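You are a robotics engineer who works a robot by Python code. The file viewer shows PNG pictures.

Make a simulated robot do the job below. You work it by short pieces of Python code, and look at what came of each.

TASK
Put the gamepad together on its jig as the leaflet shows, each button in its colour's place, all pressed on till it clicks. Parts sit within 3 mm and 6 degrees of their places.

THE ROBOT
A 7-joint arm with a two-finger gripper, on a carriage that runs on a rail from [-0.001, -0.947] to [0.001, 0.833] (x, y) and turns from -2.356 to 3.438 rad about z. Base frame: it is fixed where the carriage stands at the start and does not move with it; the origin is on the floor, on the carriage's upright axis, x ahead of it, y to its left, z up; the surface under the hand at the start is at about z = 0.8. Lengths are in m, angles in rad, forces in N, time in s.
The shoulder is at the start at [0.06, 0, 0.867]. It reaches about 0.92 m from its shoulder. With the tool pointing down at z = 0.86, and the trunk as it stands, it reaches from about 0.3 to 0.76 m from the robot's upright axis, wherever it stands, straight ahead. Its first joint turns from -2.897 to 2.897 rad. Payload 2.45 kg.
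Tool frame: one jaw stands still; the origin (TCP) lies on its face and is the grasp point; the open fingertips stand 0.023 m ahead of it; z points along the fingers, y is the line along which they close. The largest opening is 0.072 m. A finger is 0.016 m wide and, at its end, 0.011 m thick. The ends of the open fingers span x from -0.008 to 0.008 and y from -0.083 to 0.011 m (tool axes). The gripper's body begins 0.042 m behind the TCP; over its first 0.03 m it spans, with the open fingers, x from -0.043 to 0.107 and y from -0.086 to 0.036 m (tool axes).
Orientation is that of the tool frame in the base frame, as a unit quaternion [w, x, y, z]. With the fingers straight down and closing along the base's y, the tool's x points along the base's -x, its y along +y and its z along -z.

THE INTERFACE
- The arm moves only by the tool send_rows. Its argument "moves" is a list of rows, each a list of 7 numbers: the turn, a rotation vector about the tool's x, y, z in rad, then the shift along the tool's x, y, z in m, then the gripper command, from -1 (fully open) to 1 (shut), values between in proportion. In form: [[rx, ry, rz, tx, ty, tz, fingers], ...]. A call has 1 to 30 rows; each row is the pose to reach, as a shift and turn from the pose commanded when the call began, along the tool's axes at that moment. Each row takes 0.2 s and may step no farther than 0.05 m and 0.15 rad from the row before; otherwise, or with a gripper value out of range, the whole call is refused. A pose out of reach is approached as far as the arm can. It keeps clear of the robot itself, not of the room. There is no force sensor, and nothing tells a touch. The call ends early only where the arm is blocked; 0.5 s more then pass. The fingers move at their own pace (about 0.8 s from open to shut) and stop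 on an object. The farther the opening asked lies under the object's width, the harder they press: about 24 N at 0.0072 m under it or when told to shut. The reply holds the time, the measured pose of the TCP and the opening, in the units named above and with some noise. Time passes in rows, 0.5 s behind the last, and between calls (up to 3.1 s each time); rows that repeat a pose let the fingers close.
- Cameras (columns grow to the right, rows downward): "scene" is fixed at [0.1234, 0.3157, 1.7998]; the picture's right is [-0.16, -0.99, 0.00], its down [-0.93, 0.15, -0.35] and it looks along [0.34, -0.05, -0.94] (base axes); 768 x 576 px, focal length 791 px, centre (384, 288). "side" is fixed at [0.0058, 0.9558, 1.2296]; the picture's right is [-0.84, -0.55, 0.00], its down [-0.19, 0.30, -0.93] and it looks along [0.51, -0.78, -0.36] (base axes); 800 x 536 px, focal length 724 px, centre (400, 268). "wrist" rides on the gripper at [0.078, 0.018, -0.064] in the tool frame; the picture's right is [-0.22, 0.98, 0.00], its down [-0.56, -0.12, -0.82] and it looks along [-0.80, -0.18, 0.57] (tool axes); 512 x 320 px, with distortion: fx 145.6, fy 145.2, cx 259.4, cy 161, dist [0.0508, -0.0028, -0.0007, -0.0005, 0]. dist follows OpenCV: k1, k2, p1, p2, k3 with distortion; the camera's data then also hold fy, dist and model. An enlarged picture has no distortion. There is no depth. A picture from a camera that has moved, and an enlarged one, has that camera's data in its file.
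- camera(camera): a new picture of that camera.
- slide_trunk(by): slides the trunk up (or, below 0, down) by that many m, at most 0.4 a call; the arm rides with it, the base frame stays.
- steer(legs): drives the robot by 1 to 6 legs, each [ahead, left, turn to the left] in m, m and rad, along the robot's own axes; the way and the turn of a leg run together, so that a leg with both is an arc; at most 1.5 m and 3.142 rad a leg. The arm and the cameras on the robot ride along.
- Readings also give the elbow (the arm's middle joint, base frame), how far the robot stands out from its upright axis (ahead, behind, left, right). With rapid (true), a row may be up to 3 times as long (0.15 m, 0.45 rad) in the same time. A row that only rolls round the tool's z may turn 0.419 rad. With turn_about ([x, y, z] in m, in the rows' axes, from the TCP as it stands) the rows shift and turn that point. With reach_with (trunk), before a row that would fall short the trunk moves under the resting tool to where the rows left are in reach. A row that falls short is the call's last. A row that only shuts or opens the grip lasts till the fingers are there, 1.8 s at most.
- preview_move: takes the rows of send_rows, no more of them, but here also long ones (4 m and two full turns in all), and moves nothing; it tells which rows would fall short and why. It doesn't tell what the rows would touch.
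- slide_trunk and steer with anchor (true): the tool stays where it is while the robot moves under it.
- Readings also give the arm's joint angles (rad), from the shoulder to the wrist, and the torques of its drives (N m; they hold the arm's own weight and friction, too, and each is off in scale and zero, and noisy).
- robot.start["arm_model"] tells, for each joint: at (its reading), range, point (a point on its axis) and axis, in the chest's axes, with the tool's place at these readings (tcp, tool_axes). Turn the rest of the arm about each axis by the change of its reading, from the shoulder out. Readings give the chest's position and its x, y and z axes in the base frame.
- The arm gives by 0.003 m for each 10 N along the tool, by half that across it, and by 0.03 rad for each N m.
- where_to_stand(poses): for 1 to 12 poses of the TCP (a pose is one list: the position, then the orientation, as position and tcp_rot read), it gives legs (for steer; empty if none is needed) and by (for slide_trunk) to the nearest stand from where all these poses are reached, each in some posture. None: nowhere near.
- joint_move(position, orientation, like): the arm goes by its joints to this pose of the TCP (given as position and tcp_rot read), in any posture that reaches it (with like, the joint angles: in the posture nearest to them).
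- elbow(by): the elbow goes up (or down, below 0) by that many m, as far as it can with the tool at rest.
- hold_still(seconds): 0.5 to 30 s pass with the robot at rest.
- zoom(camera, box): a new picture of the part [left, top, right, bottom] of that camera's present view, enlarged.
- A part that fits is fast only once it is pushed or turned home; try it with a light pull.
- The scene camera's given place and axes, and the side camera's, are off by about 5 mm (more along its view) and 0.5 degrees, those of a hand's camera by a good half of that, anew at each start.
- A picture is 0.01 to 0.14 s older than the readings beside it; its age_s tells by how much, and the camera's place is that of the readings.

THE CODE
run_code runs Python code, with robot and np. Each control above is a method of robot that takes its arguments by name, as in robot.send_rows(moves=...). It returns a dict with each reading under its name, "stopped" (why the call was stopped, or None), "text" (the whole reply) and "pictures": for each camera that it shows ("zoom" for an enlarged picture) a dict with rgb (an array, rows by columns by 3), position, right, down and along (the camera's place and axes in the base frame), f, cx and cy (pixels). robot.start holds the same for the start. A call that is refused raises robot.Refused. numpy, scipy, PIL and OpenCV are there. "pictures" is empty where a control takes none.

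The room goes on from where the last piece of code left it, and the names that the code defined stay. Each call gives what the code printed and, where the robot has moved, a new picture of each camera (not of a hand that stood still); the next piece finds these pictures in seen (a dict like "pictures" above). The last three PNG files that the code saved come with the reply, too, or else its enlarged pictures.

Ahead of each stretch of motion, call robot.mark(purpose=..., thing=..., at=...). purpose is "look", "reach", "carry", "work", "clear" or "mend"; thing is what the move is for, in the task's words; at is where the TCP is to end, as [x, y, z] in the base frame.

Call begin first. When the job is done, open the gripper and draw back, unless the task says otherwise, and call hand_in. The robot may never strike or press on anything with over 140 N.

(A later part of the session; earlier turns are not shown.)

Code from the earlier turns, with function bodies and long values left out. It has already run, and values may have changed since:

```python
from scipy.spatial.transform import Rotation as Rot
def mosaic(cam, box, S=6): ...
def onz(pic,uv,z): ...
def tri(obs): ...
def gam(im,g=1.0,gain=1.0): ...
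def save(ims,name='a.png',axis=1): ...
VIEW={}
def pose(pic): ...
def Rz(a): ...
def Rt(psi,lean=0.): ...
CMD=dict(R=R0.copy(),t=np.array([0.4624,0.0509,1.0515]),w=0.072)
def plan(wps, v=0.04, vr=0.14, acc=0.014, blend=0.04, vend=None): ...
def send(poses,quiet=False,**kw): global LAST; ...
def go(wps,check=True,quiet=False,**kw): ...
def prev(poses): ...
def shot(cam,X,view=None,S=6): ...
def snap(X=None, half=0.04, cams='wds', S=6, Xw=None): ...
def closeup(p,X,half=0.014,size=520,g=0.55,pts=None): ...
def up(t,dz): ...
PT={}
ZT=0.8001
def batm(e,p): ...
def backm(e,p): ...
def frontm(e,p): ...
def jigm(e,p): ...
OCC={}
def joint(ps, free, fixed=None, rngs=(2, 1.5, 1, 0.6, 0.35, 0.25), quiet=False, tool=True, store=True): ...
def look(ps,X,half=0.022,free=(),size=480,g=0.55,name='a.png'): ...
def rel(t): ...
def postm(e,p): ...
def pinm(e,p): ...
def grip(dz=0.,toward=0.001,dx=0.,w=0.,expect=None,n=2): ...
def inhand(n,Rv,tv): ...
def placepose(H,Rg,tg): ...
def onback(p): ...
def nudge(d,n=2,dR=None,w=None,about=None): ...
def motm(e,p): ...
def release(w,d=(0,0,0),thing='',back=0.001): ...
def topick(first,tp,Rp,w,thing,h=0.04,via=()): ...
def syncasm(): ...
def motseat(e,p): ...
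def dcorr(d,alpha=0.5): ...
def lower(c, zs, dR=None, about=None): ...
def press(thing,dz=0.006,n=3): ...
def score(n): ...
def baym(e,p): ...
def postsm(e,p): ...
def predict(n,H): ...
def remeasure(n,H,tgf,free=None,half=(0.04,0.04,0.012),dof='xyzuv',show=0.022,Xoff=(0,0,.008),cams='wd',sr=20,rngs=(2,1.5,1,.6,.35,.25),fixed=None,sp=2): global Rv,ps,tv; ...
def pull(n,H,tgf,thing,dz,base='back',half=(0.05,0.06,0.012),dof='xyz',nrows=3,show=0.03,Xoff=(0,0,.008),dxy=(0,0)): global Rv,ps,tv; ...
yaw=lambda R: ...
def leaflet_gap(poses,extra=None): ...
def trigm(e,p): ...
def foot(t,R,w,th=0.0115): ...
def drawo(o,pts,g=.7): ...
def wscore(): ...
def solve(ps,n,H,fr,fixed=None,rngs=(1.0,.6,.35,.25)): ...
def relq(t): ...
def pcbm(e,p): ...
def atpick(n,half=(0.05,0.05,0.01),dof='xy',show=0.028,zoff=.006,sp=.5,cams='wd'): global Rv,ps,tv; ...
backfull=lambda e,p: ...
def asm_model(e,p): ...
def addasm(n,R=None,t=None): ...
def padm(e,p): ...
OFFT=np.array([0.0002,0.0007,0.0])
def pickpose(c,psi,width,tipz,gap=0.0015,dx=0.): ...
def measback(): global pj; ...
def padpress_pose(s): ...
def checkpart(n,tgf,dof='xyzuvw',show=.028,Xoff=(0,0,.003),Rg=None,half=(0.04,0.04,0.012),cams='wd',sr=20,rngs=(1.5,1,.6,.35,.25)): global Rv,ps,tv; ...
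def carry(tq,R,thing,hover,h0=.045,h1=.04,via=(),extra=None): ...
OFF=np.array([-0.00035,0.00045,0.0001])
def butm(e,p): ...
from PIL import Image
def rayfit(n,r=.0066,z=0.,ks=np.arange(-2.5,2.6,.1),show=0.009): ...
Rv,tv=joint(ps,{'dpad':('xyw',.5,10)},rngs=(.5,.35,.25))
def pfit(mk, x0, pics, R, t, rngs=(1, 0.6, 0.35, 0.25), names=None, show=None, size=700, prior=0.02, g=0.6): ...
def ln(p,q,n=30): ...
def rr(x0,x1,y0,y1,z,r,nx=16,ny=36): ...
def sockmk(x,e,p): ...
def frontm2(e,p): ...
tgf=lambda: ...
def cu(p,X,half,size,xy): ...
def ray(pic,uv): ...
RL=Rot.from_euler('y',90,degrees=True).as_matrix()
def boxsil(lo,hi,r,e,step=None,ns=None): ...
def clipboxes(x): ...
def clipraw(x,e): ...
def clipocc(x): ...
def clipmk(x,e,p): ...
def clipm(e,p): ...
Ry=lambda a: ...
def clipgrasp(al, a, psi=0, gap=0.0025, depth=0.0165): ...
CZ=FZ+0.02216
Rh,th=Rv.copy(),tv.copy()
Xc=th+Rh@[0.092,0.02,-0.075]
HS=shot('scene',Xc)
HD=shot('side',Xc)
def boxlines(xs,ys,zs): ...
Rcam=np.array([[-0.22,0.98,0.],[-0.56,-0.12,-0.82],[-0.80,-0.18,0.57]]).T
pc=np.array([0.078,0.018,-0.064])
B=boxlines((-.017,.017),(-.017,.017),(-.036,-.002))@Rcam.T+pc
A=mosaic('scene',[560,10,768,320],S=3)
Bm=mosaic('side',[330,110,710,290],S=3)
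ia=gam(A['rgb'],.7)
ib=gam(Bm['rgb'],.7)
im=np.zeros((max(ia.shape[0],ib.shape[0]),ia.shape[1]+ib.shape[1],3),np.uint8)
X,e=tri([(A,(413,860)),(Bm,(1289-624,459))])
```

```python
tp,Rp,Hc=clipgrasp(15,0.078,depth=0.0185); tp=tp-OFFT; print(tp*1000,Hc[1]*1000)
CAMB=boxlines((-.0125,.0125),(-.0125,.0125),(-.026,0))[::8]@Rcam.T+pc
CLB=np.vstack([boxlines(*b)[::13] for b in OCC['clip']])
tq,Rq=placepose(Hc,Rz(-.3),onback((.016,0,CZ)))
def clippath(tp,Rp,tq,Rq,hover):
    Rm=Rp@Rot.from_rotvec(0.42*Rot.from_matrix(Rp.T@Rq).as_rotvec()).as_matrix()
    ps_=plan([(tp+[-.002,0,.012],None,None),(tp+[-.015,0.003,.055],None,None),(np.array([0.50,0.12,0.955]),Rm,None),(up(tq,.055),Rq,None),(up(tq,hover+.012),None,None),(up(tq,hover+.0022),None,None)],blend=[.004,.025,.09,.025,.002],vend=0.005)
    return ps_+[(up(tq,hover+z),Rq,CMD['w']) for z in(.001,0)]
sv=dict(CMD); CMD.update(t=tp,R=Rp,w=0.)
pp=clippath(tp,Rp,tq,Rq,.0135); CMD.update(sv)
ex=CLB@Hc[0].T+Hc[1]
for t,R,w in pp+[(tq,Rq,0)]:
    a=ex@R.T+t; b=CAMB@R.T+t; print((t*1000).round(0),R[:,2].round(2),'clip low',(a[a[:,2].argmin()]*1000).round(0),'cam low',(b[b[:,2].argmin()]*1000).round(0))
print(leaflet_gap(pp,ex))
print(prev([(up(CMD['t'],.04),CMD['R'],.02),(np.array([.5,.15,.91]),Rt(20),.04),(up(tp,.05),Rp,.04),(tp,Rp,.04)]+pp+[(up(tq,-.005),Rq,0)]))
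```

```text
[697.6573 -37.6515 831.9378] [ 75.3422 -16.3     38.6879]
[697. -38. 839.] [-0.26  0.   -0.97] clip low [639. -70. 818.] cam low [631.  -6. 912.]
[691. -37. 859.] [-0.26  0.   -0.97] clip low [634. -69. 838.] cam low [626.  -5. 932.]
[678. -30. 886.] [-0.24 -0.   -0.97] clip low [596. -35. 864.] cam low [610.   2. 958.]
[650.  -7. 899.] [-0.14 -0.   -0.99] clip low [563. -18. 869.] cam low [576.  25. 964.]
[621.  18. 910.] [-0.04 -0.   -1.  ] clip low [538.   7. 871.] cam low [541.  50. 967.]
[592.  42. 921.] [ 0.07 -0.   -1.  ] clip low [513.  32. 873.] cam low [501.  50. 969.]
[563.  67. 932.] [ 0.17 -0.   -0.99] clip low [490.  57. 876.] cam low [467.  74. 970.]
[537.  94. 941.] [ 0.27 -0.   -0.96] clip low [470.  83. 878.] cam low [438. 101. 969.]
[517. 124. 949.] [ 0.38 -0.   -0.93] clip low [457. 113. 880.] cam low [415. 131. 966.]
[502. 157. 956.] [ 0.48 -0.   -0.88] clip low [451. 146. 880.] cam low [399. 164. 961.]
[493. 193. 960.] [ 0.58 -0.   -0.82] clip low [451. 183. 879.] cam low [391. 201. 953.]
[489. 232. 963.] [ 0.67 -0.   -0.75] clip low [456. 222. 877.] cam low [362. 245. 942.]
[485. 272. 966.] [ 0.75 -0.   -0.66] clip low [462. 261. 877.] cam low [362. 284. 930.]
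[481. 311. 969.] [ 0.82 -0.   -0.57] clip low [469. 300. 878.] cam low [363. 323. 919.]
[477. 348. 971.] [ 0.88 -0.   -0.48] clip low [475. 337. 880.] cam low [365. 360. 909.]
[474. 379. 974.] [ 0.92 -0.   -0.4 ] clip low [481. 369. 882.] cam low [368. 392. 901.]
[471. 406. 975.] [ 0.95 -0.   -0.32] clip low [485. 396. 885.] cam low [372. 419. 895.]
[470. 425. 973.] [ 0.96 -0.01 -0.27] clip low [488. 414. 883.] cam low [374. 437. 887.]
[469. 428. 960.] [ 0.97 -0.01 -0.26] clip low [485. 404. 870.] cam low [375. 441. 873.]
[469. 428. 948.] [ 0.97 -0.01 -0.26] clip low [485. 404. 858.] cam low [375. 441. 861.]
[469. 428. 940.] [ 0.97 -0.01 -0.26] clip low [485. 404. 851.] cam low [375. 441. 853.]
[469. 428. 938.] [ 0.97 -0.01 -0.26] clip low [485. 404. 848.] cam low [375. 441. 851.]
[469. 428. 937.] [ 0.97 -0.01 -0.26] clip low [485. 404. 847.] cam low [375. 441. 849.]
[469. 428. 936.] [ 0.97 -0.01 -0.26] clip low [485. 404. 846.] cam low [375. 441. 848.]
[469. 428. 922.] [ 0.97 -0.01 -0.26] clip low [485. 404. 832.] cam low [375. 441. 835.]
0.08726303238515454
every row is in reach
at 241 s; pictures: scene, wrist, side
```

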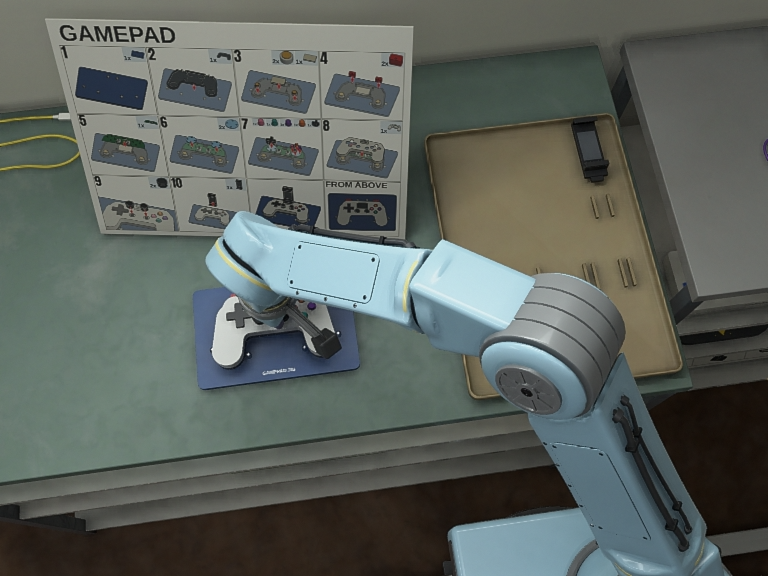

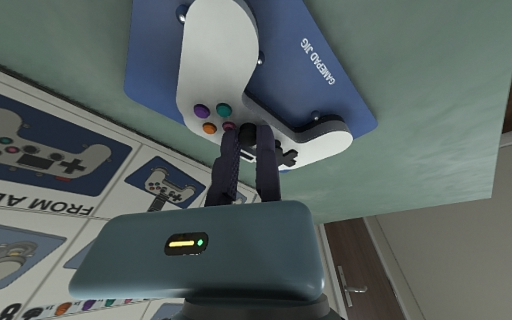

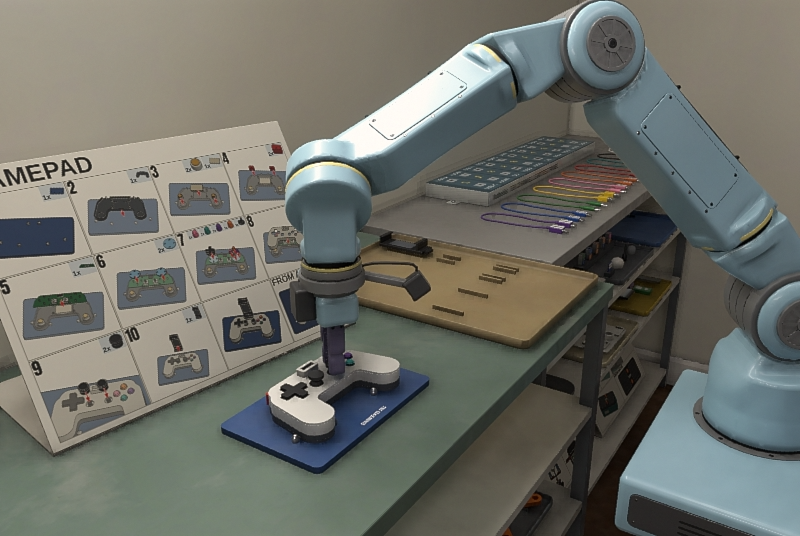

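```python
first=release(0.0215,d=(0,-0.0006,-0.0026),thing='stick cap')
robot.mark(purpose='reach',thing='phone clip',at=list(tp))
wps=first+[(np.array([0.52,0.15,0.905]),Rt(22),0.035),(up(tp,0.05),Rp,0.0405),(up(tp,0.014),None,None),(up(tp,0.0008),None,None)]
go(wps,blend=[.0015,.02,.08,.022,.002],vend=0.003)
measback()
atpick('clip',half=(0.06,0.03,0.015),dof='xyw',show=0.05,zoff=0.)
X=PT['clip'][1]+[.06,0,0]; ps2=snap(X,half=(0.06,0.03,0.015),cams='wd')
save([closeup(p,X,0.045,900,.55) for p in ps2],'b.png')
```

```text
t 246.5 rows 24 cmd [697.7 -37.7 832.7] read-cmd [ 0.2 -0.  -1. ] cam-cmd [-0.7  1.2 -2.1] rot [2.5 3.  3.7] [2.3 2.4 3. ] w 0.0402
   q [ 0.094  1.005  0.11   0.829 -0.717  1.918 -0.634] tau [ -0.22 -27.88   0.68  -5.    -0.02   0.14   0.16] chest [-0.0009 -0.0005  0.8675]
back t [470.8  412.23 808.18] ypr [-0.24 -0.01 -0.03] n [2357, 2811] med 0.044 inl 0.89 sd [0.02 0.02 0.02 0.27 0.43 0.3 ]
tool [697.39 -35.99 830.75] -cmd [-0.27  1.66 -1.99] -cam [0.46 0.44 0.09] rot-cmd [1.9 2.8 4.3] sd [0.04 0.08 0.16] {'clip': ['w:573/682']}
code167:6: UserWarning: Gimbal lock detected. Setting third angle to zero since it is not possible to uniquely determine all angles.
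  atpick('clip',half=(0.06,0.03,0.015),dof='xyw',show=0.05,zoff=0.)
clip [615.12 -56.48 814.07] ypr [-0.04 90.    0.  ] sd [0.06 0.1  1.56] ['w:564/682', 'd:660/894']
tool [697.44 -36.04 830.76] -cmd [-0.21  1.61 -1.98] -cam [0.51 0.39 0.09] rot-cmd [1.7 2.9 4.3] sd [0.07 0.12 0.16] {}
inhand [ 75.18 -20.11  37.63] tip above base -6.31
at 247 s; pictures: scene, wrist, side, a.png, b.png
```

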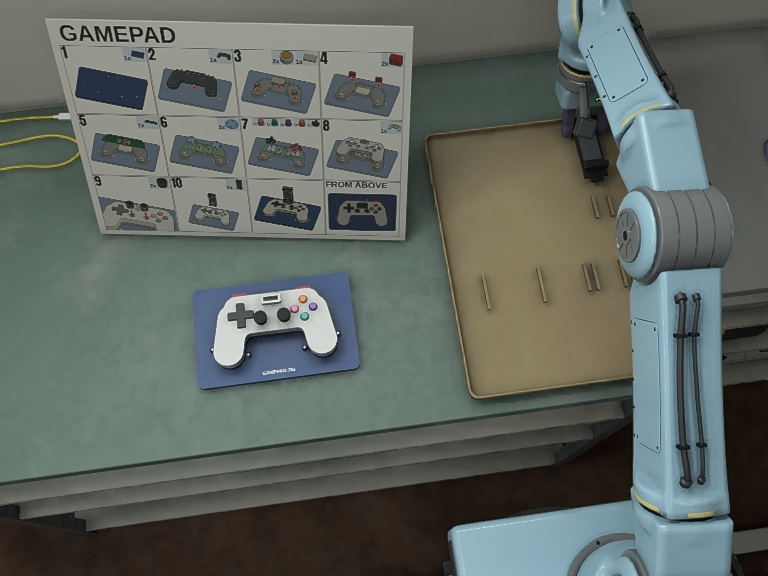

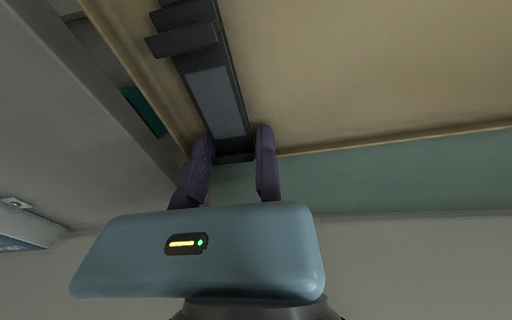

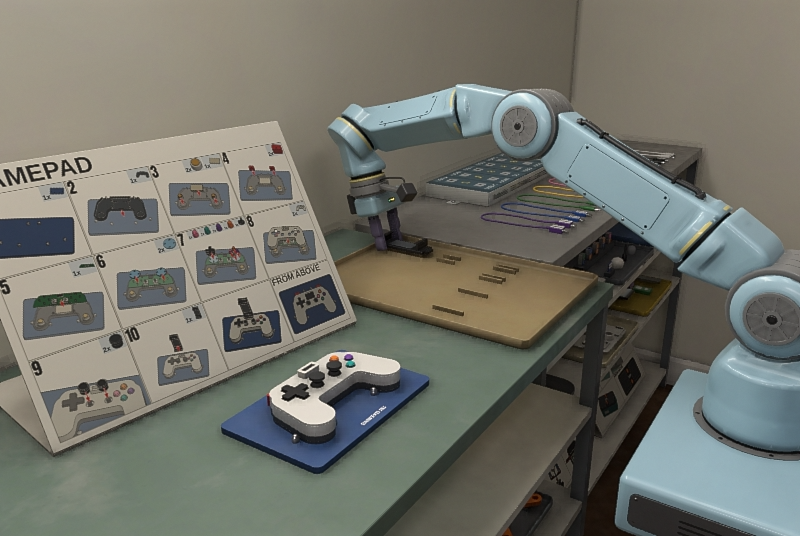

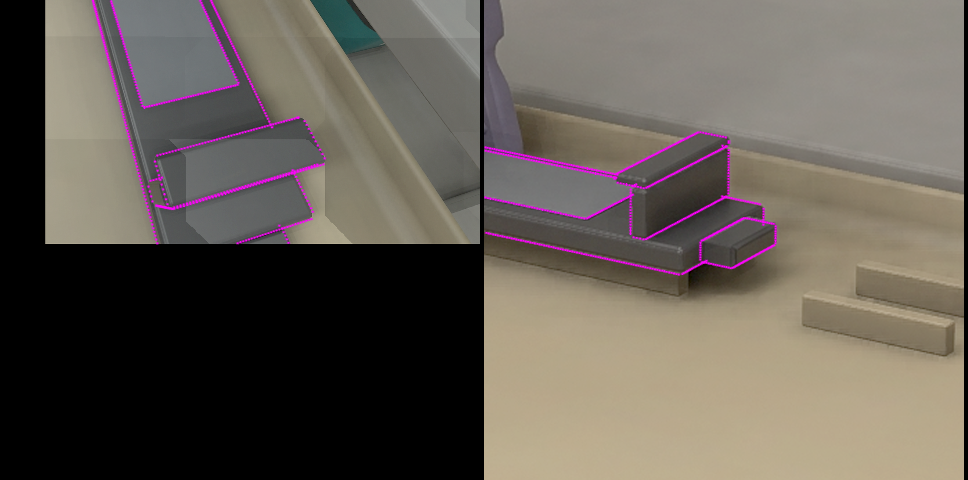

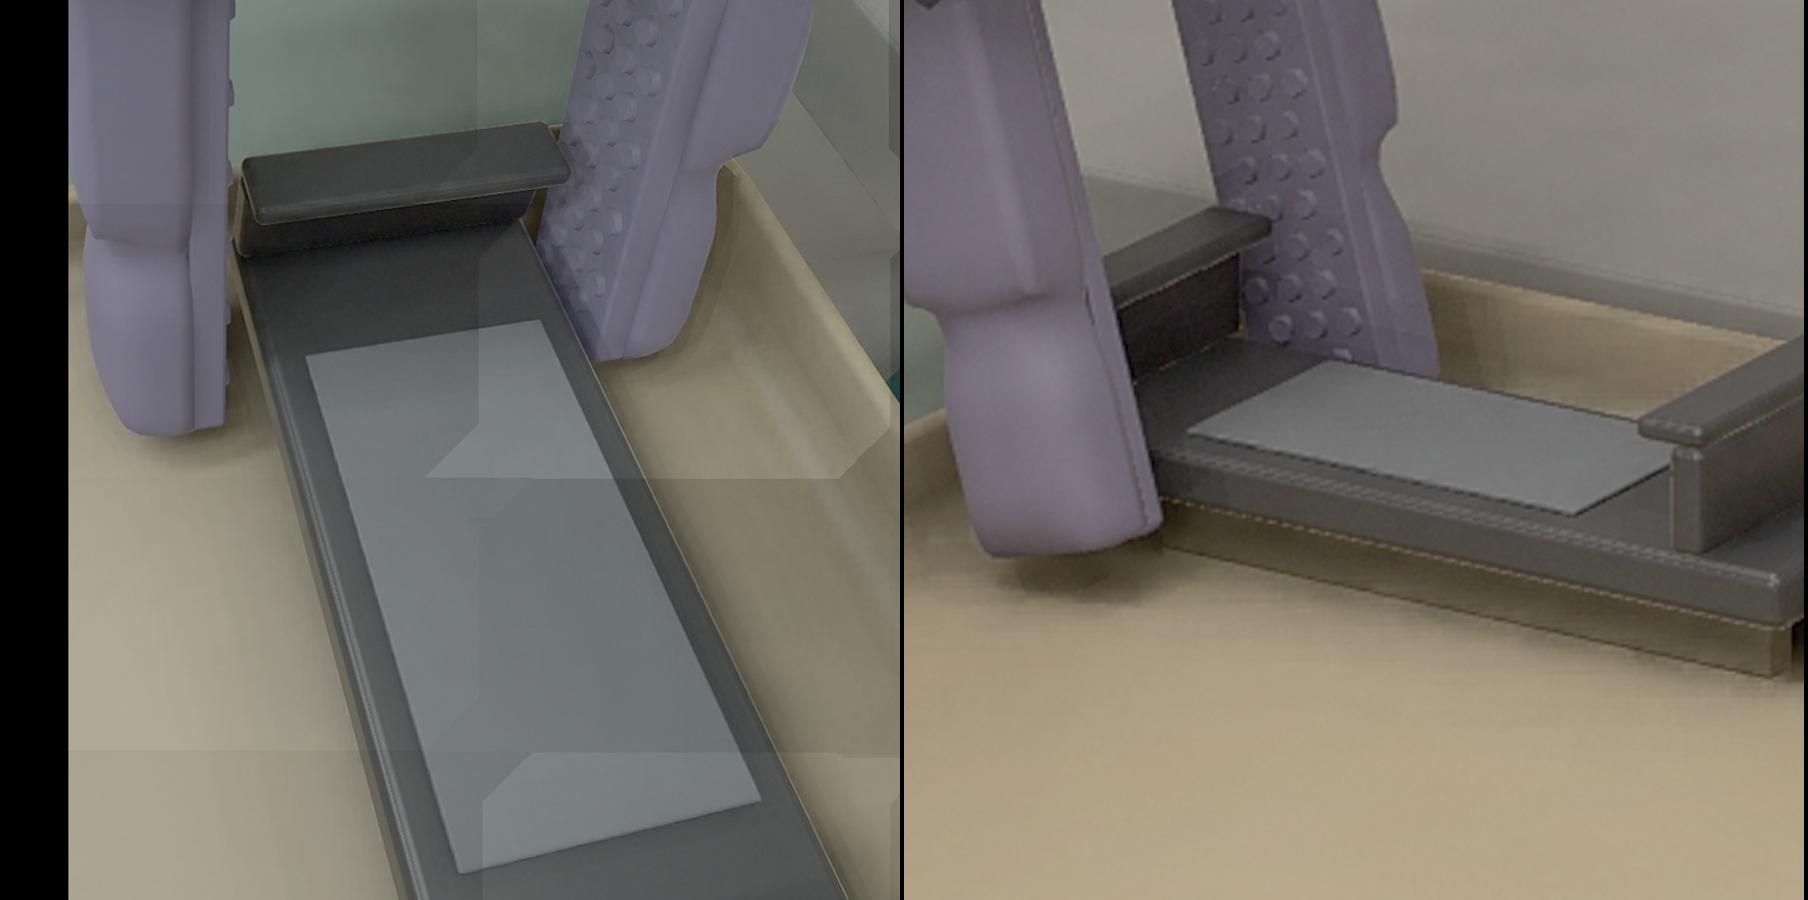

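```python
import warnings; warnings.filterwarnings('ignore')
grip(dz=0.0004,toward=0.0033,expect=0.034)
X=PT['clip'][1]+[.045,0,0]; ps=snap(X,half=(0.055,0.03,0.015),cams='wds')
Rv,tv=joint(ps,{'clip':('xyzuvw',1,10)},fixed=[],rngs=(1.3,1,.6,.35,.25))
H=inhand('clip',Rv,tv); print(H[1]*1000,Rot.from_matrix(Hc[0].T@H[0]).as_rotvec()*1000, Rot.from_matrix(PT['clip'][0]@RL.T).as_rotvec()*1000)
look(ps,X,0.06,['clip'],size=640)
```

```text
t 247.4 rows 3 cmd [697.7 -41.  833.1] read-cmd [ 0.5 -1.1 -0.1] cam-cmd [-0.1 -0.2 -0.9] rot [2.5 3.  3.7] [2.6 3.9 1.5] w 0.0336
   q [ 0.099  1.007  0.108  0.82  -0.721  1.925 -0.644] tau [ -0.35 -26.21   0.25  -4.83  -0.25   0.19   0.1 ] chest [-0.001  -0.0005  0.8675]
clip [615.44 -58.28 814.1 ] ypr [-90.34  89.62 -91.34] sd [0.05 0.06 0.06 2.   1.01 1.1 ] ['w:755/850', 'd:646/874', 's:666/961']
tool [697.85 -40.41 832.01] -cmd [ 0.19  0.54 -1.13] -cam [ 0.27  0.79 -0.26] rot-cmd [2.4 3.8 1.6] sd [0.06 0.08 0.1 ] {}
[ 74.859  -17.7762  38.8832] [-15.9932  -3.7043  -9.0939] [-6.7035  0.0982 17.585 ]
at 247 s; pictures: scene, wrist, side, a.png
```

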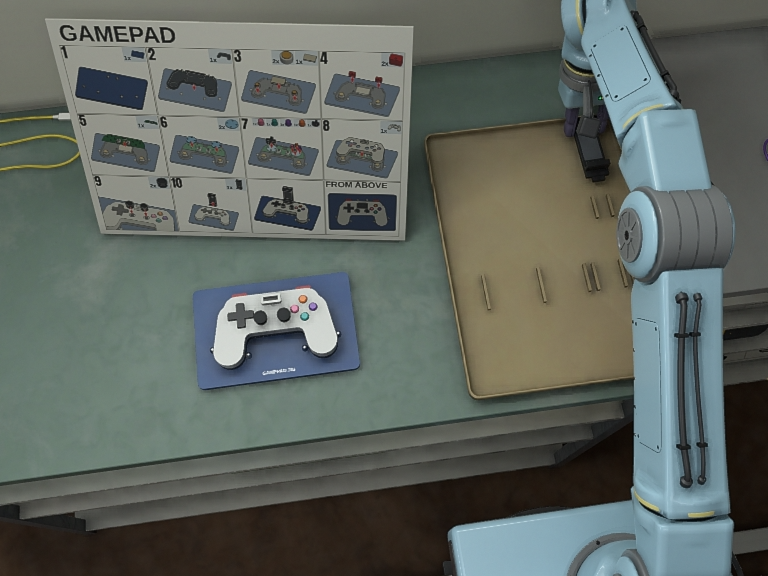

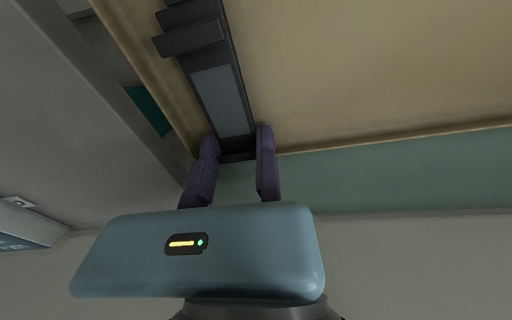

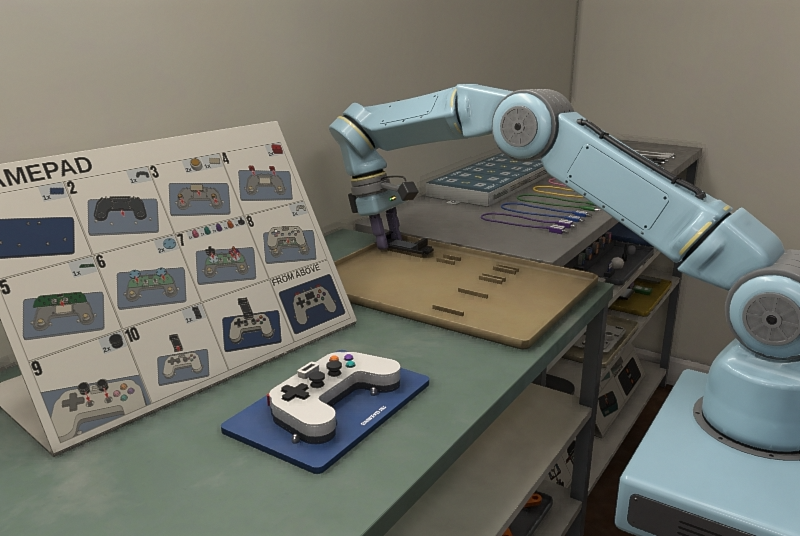

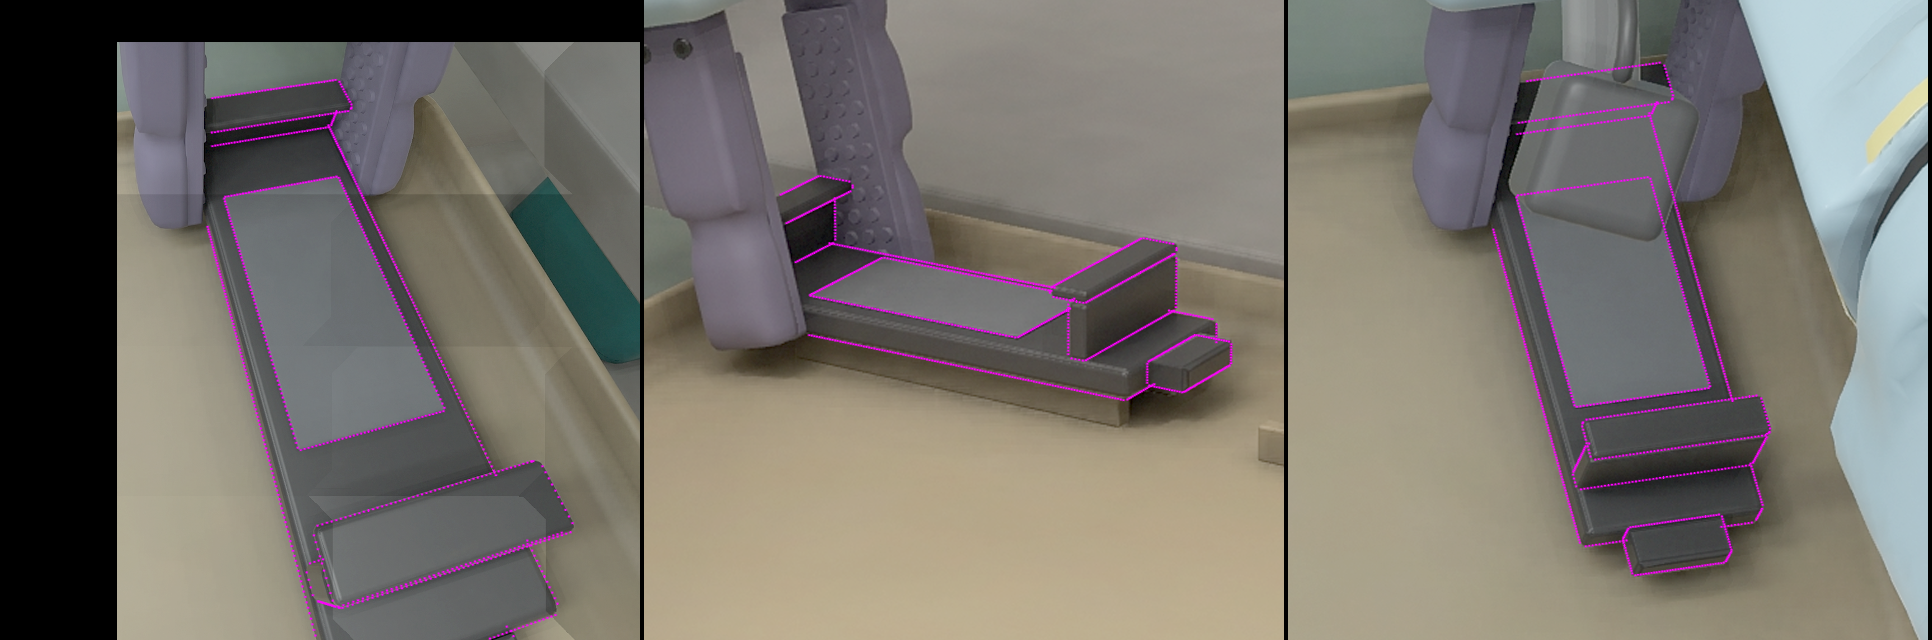

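```python
n='clip'
tgf=lambda:onback((.016,0,CZ))
tq,Rq=placepose(H,Rz(yaw(PT['back'][0])),tgf())
pp=clippath(CMD['t'],CMD['R'],tq,Rq,.0135)
ex=CLB@H[0].T+H[1]; print(len(pp),leaflet_gap(pp,ex)); txt=prev(pp); print(txt); assert 'every row is in reach' in txt
robot.mark(purpose='carry',thing='phone clip',at=list(tq))
send(pp)
X=up(tgf(),0.045); ps=snap(X,half=(0.02,0.03,0.06),cams='wds')
predict(n,H); print(PT[n][1]*1000,(PT[n][1]-tgf())*1000)
ims=[]
for p in ps:
    P,T=clipm((pose(p)[1]-PT[n][1])@PT[n][0],p); ims.append(closeup(p,X,0.07,650,.55,pts=[P@PT[n][0].T+PT[n][1]]))
save(ims,'a.png')
```

```text
24 0.08897767606580469
every row is in reach
t 252.4 rows 24 cmd [469.2 428.1 935.5] read-cmd [-0.2 -0.7 -0.4] cam-cmd [-0.2 -0.7 -0.2] rot [3.9 2.7 5.3] [ 3.3 -0.1  1.7] w 0.0336
   q [-1.031  0.534  0.049  1.871 -2.128  1.237  2.063] tau [ -0.26 -19.11  -0.46  -4.43  -0.96   0.43  -0.04] chest [-0.0009 -0.0005  0.8672]
[486.9908 411.3572 852.5682] [ 0.2026 -0.8209 13.1709]
at 252 s; pictures: scene, wrist, side, a.png
```

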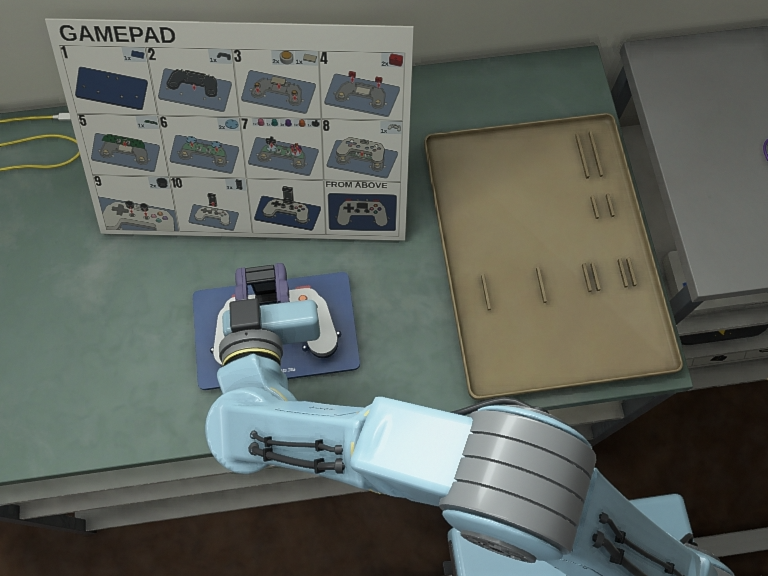

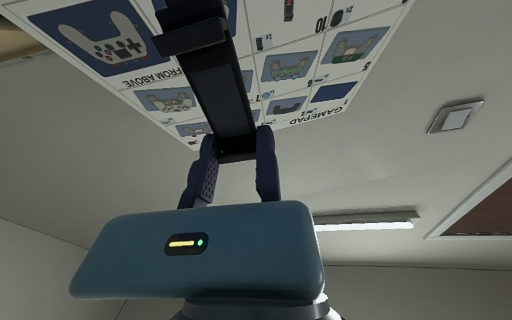

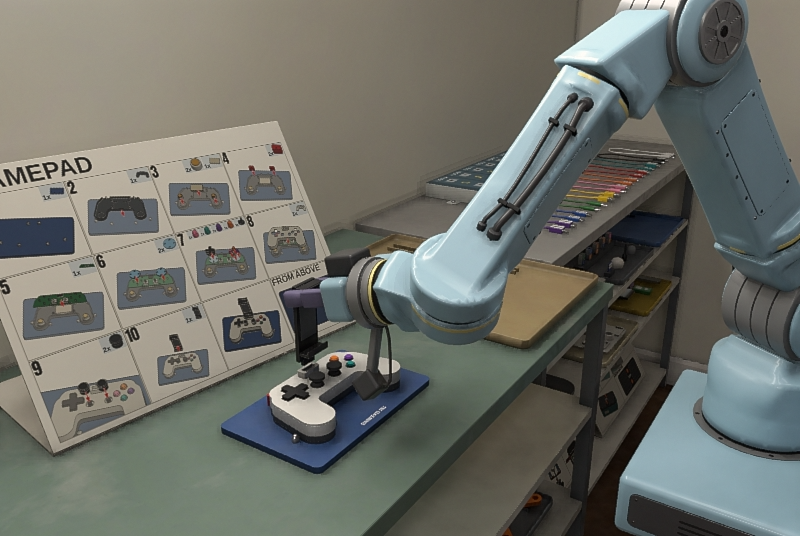

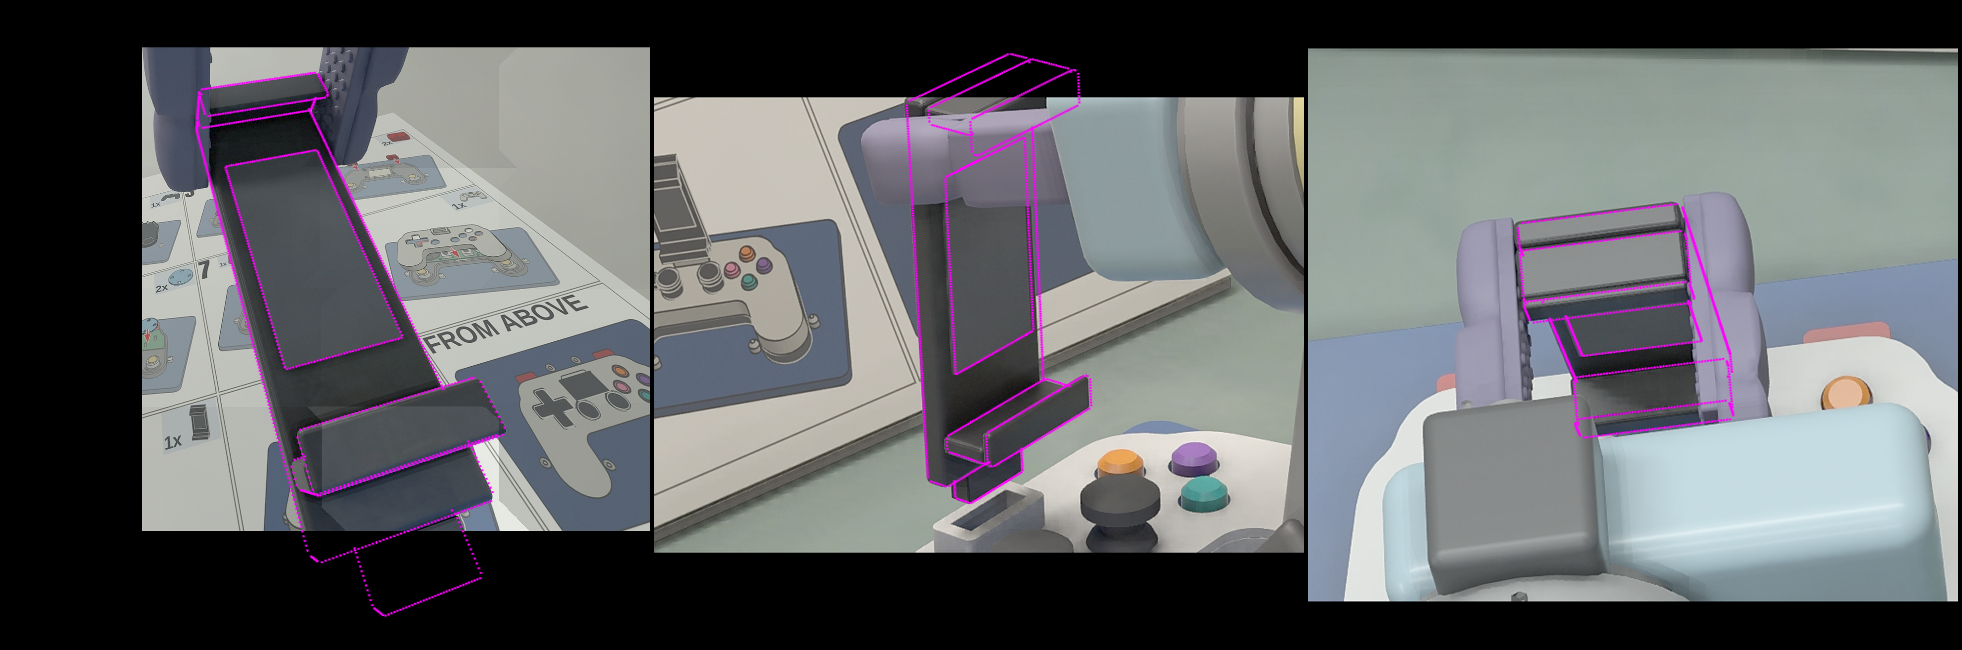

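```python
def clipmeas(rngs=(1.3,1,.6,.35,.25),freeback=True,show=0.022,first=None):
    global ps,Rv,tv,H
    X=up(tgf(),0.045); ps=snap(X,half=(0.02,0.03,0.06),cams='w'); v=VIEW[ps[0]['view']]
    for cam,box in(('side',[262,280,390,452]),('scene',[205,255,345,375])):
        p=mosaic(cam,box); p['view']=ps[0]['view']; p['hand']=ps[0]['hand']; ps.append(p)
    best=None; B0=PT['back']
    for R_,t_ in[(v['R0'],v['t0'])]+([first] if first else [])+[(CMD['R'],np.r_[(CMD['t']+OFF)[:2],v['t0'][2]])]:
      for rg in(rngs,(.7,.5,.35,.25)):
        v['R'],v['t']=R_.copy(),t_.copy(); PT[n]=(R_@H[0],t_+R_@H[1])
        joint(ps[1:],{n:('xyzuvw',2,6)},fixed=[],rngs=rg,quiet=True,tool=False); s=score(n)
        if best is None or s>best[0]: best=(s,PT[n])
    PT[n]=best[1]; v['R']=PT[n][0]@H[0].T; v['t']=PT[n][1]-v['R']@H[1]
    if freeback: joint(ps[1:],{'back':(freeback if isinstance(freeback,str) else 'xyw',1,10),n:('xyzuvw',1,6)},fixed=[],rngs=(1.3,1,.6,.35,.25) if isinstance(freeback,str) else (.6,.35,.25),quiet=True,tool=False)
    Rv,tv=joint(ps,{n:('xyzuvw',1,10),'back':(freeback if isinstance(freeback,str) else 'xyw',.5,5)},fixed=[],rngs=(.6,.35,.25))
    H=inhand(n,Rv,tv); tip=PT[n][1]+PT[n][0]@[0,0,-.0074]; d=PT[n][1]-tgf()
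    dr=Rot.from_matrix(PT[n][0]@PT['back'][0].T).as_rotvec()
    print('root-seat',(d*1000).round(2),'tip-socket top',((tip-tgf())*1000).round(2),'turn mrad',(dr*1000).round(1),'inhand',(H[1]*1000).round(2))
    A_=lambda p,fr:[P@joint.st[m][0].T+joint.st[m][1] for pp,m,_,_,_,_,P in joint.data if pp is p and (m==n)==fr] or [np.zeros((1,3))]
    save([closeup(ps[1],up(tgf(),.005),show,900,.5,pts=[np.vstack(A_(ps[1],True)),np.vstack(A_(ps[1],False))]),closeup(ps[2],up(tgf(),.06),0.05,900,.55,pts=[np.vstack(A_(ps[2],True)),np.vstack(A_(ps[2],False))])],'a.png')
    return d,tip-tgf(),dr
d,dt,dr=clipmeas()
```

```text
clip [486.65 412.06 852.82] ypr [0.27 0.47 0.23] sd [0.08 0.09 0.06 1.43 1.07 2.77] ['w:742/850', 'd:410/694', 's:264/370']
back [470.79 412.23 808.18] ypr [-0.23 -0.01 -0.03] sd [0.03 0.03 0.6 ] ['d:1910/2594', 's:211/236']
tool [469.24 428.06 935.79] -cmd [ 0.06 -0.04  0.28] -cam [0.25 0.64 0.46] rot-cmd [2.9 7.3 3.4] sd [0.1  0.09 0.07] {}
root-seat [-0.13 -0.12 13.42] tip-socket top [-0.19 -0.09  6.02] turn mrad [4.4 8.5 8.7] inhand [ 74.94 -17.71  38.9 ]
at 252 s; pictures: a.png
```

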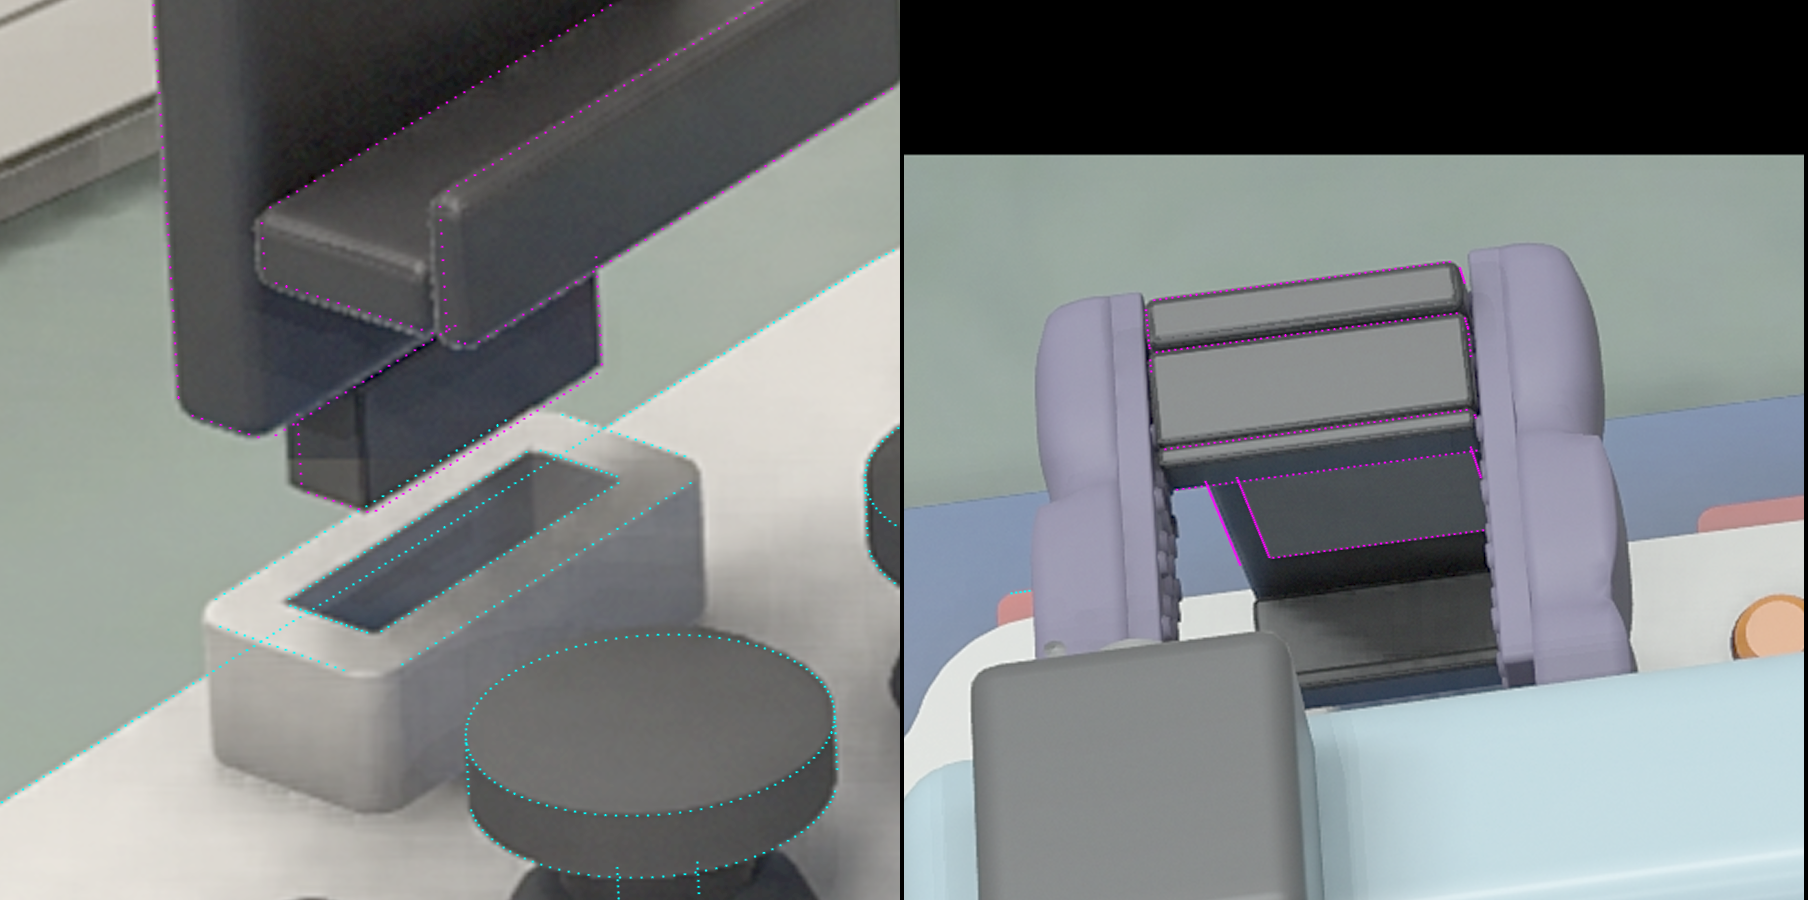

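```python
prevpose=(Rv.copy(),tv-np.array([0,0,.0048]))
lower([0,0],[-2.0,-3.8,-4.8])
d,dt,dr=clipmeas(first=prevpose)
```

```text
t 253.3 rows 3 cmd [469.2 428.1 930.7] read-cmd [-1.3 -0.3 -0. ] cam-cmd [-1.   0.6  1.7] rot [5.1 1.1 3.7] [4.8 1.5 2.5] w 0.0336
   q [-1.033  0.541  0.049  1.874 -2.135  1.243  2.073] tau [ -0.54 -19.06  -0.36  -4.48  -1.     0.56  -0.04] chest [-0.0009 -0.0005  0.8672]
clip [485.74 412.5  848.43] ypr [0.3  0.54 0.26] sd [0.08 0.09 0.06 1.43 1.04 2.71] ['w:758/850', 'd:449/695', 's:259/373']
back [470.79 412.22 808.18] ypr [-0.24 -0.01 -0.03] sd [0.03 0.03 0.59] ['d:1866/2493', 's:243/275']
tool [468.46 428.44 931.44] -cmd [-0.72  0.34  0.73] -cam [ 0.26 -0.25 -0.93] rot-cmd [3.7 8.2 2.9] sd [0.1  0.09 0.08] {}
root-seat [-1.04  0.32  9.03] tip-socket top [-1.11  0.36  1.63] turn mrad [5.  9.6 9.4] inhand [ 74.97 -17.71  38.87]
at 253 s; pictures: scene, wrist, side, a.png
```

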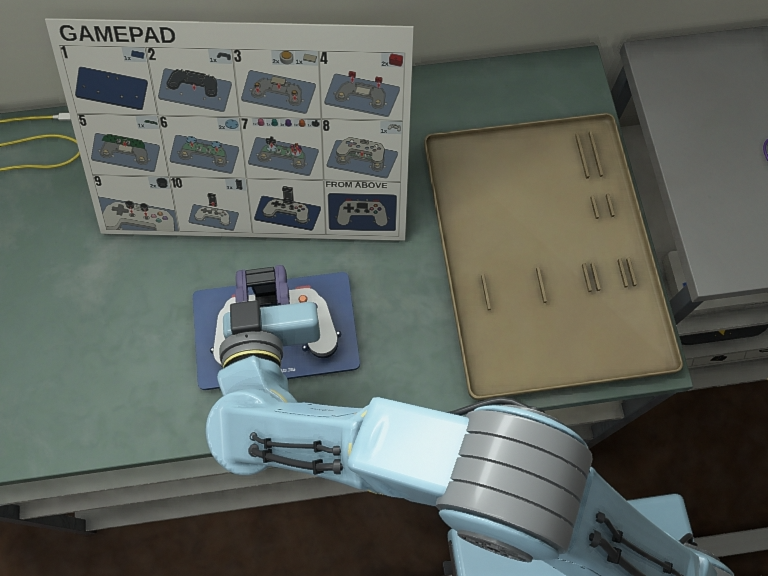

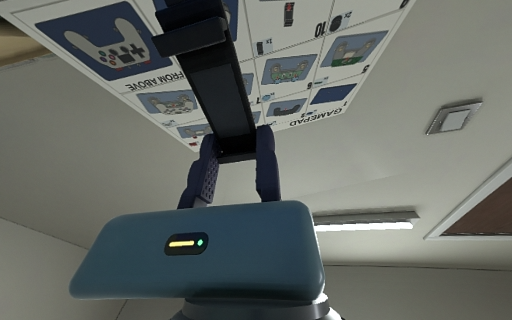

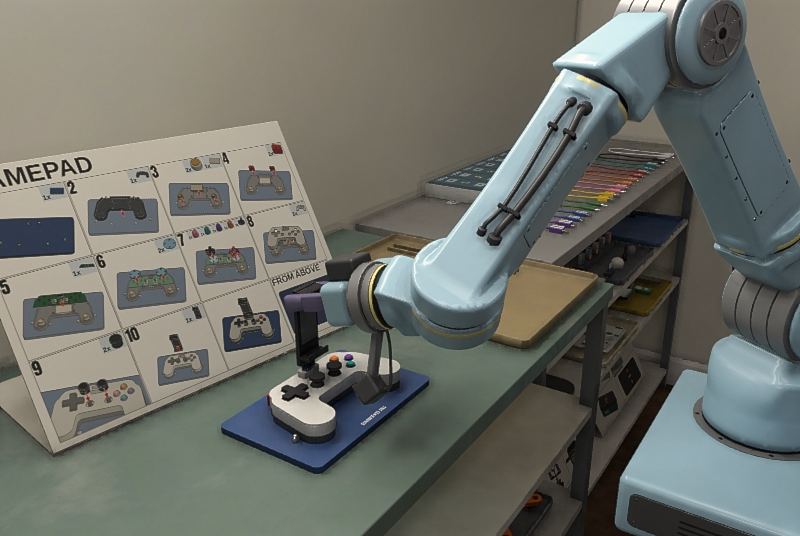

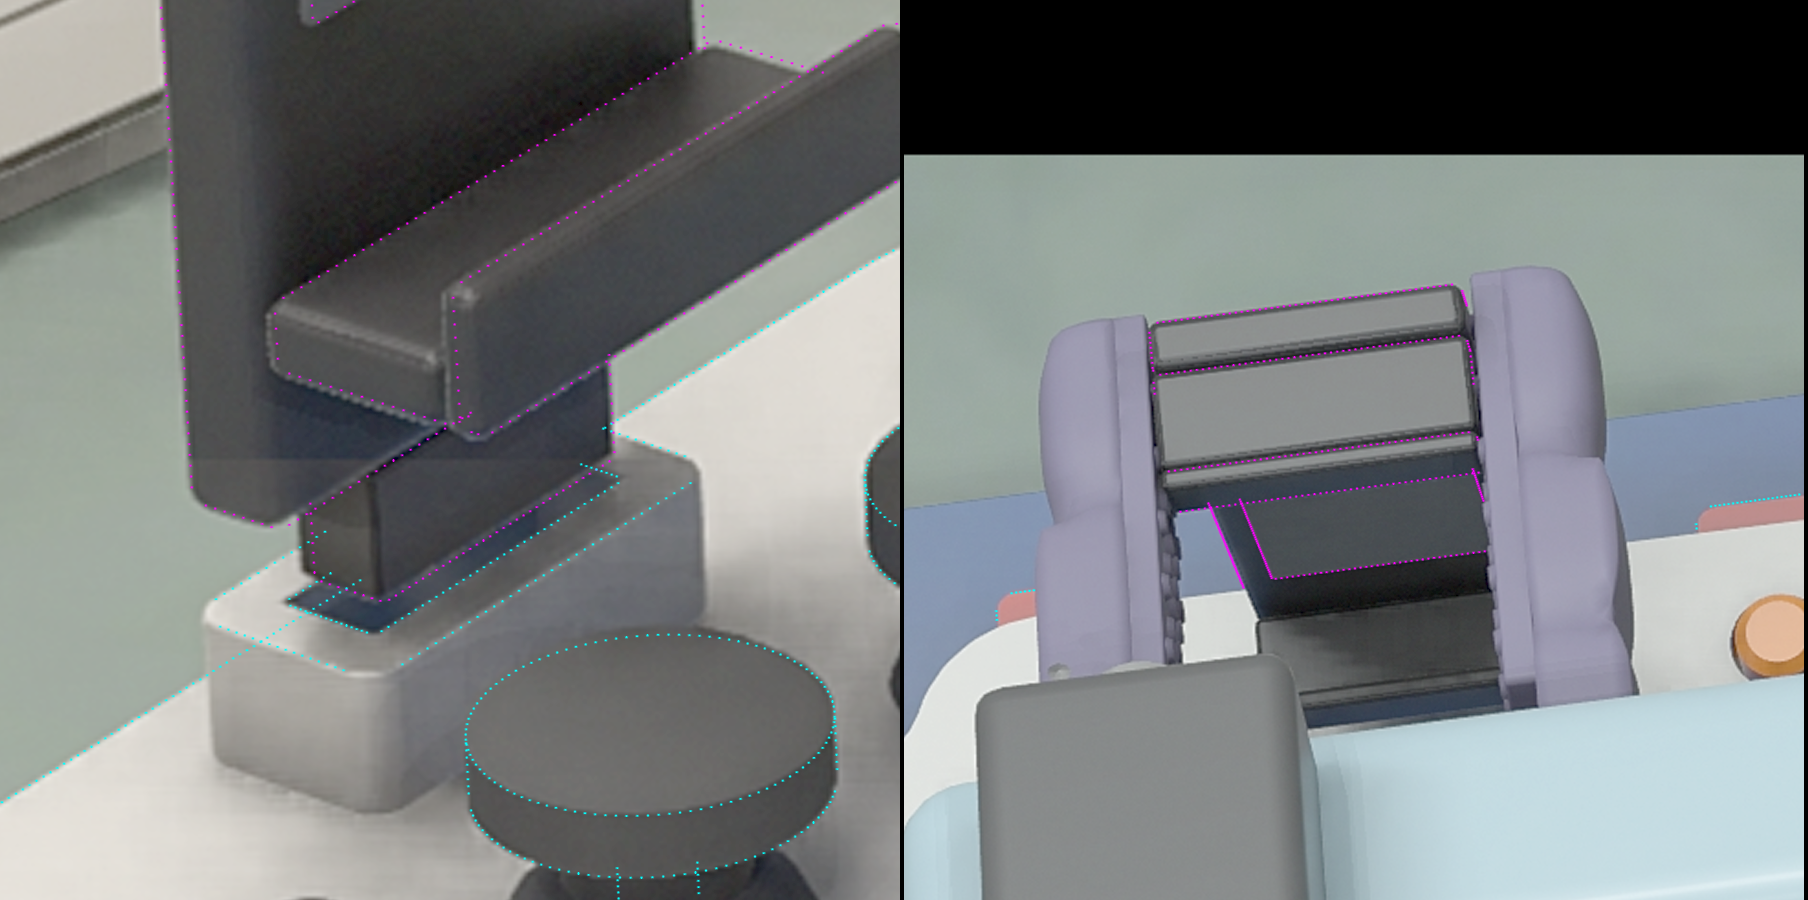

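```python
prevpose=(Rv.copy(),tv+np.array([.0008,-.0003,-.003]))
tip=PT[n][1]+PT[n][0]@[0,0,-.0074]
lower([0.00075,-0.00028],[-0.5,-1.7,-3.0],dR=Rot.from_rotvec([-.002,-.004,-.005]).as_matrix(),about=tip)
d,dt,dr=clipmeas(first=prevpose)
```

```text
t 254.4 rows 3 cmd [469.6 428.1 927.6] read-cmd [-0.1 -1.9 -0.3] cam-cmd [-1.3  0.8 -1.8] rot [ 3.6 -0.5  3.4] [3.5 1.1 1.9] w 0.0336
   q [-1.035  0.548  0.045  1.878 -2.142  1.251  2.082] tau [  0.69 -19.42  -0.9   -4.41  -0.87   0.67  -0.16] chest [-0.0009 -0.0004  0.8671]
clip [486.41 411.28 844.66] ypr [-0.1   0.24  0.03] sd [0.08 0.08 0.06 1.39 1.07 2.69] ['w:755/850', 'd:412/677', 's:258/371']
back [470.74 412.05 808.18] ypr [-0.41 -0.01 -0.03] sd [0.02 0.03 0.56] ['w:29/106', 'd:1894/2475', 's:337/391']
tool [468.78 427.65 927.5 ] -cmd [-0.86 -0.42 -0.11] -cam [ 0.45 -1.27  1.71] rot-cmd [ 1.9  6.4 -0. ] sd [0.1  0.09 0.08] {}
root-seat [-0.33 -0.67  5.26] tip-socket top [-0.36 -0.67 -2.14] turn mrad [1.1 4.4 5.4] inhand [ 74.96 -17.69  38.85]
at 254 s; pictures: scene, wrist, side, a.png
```

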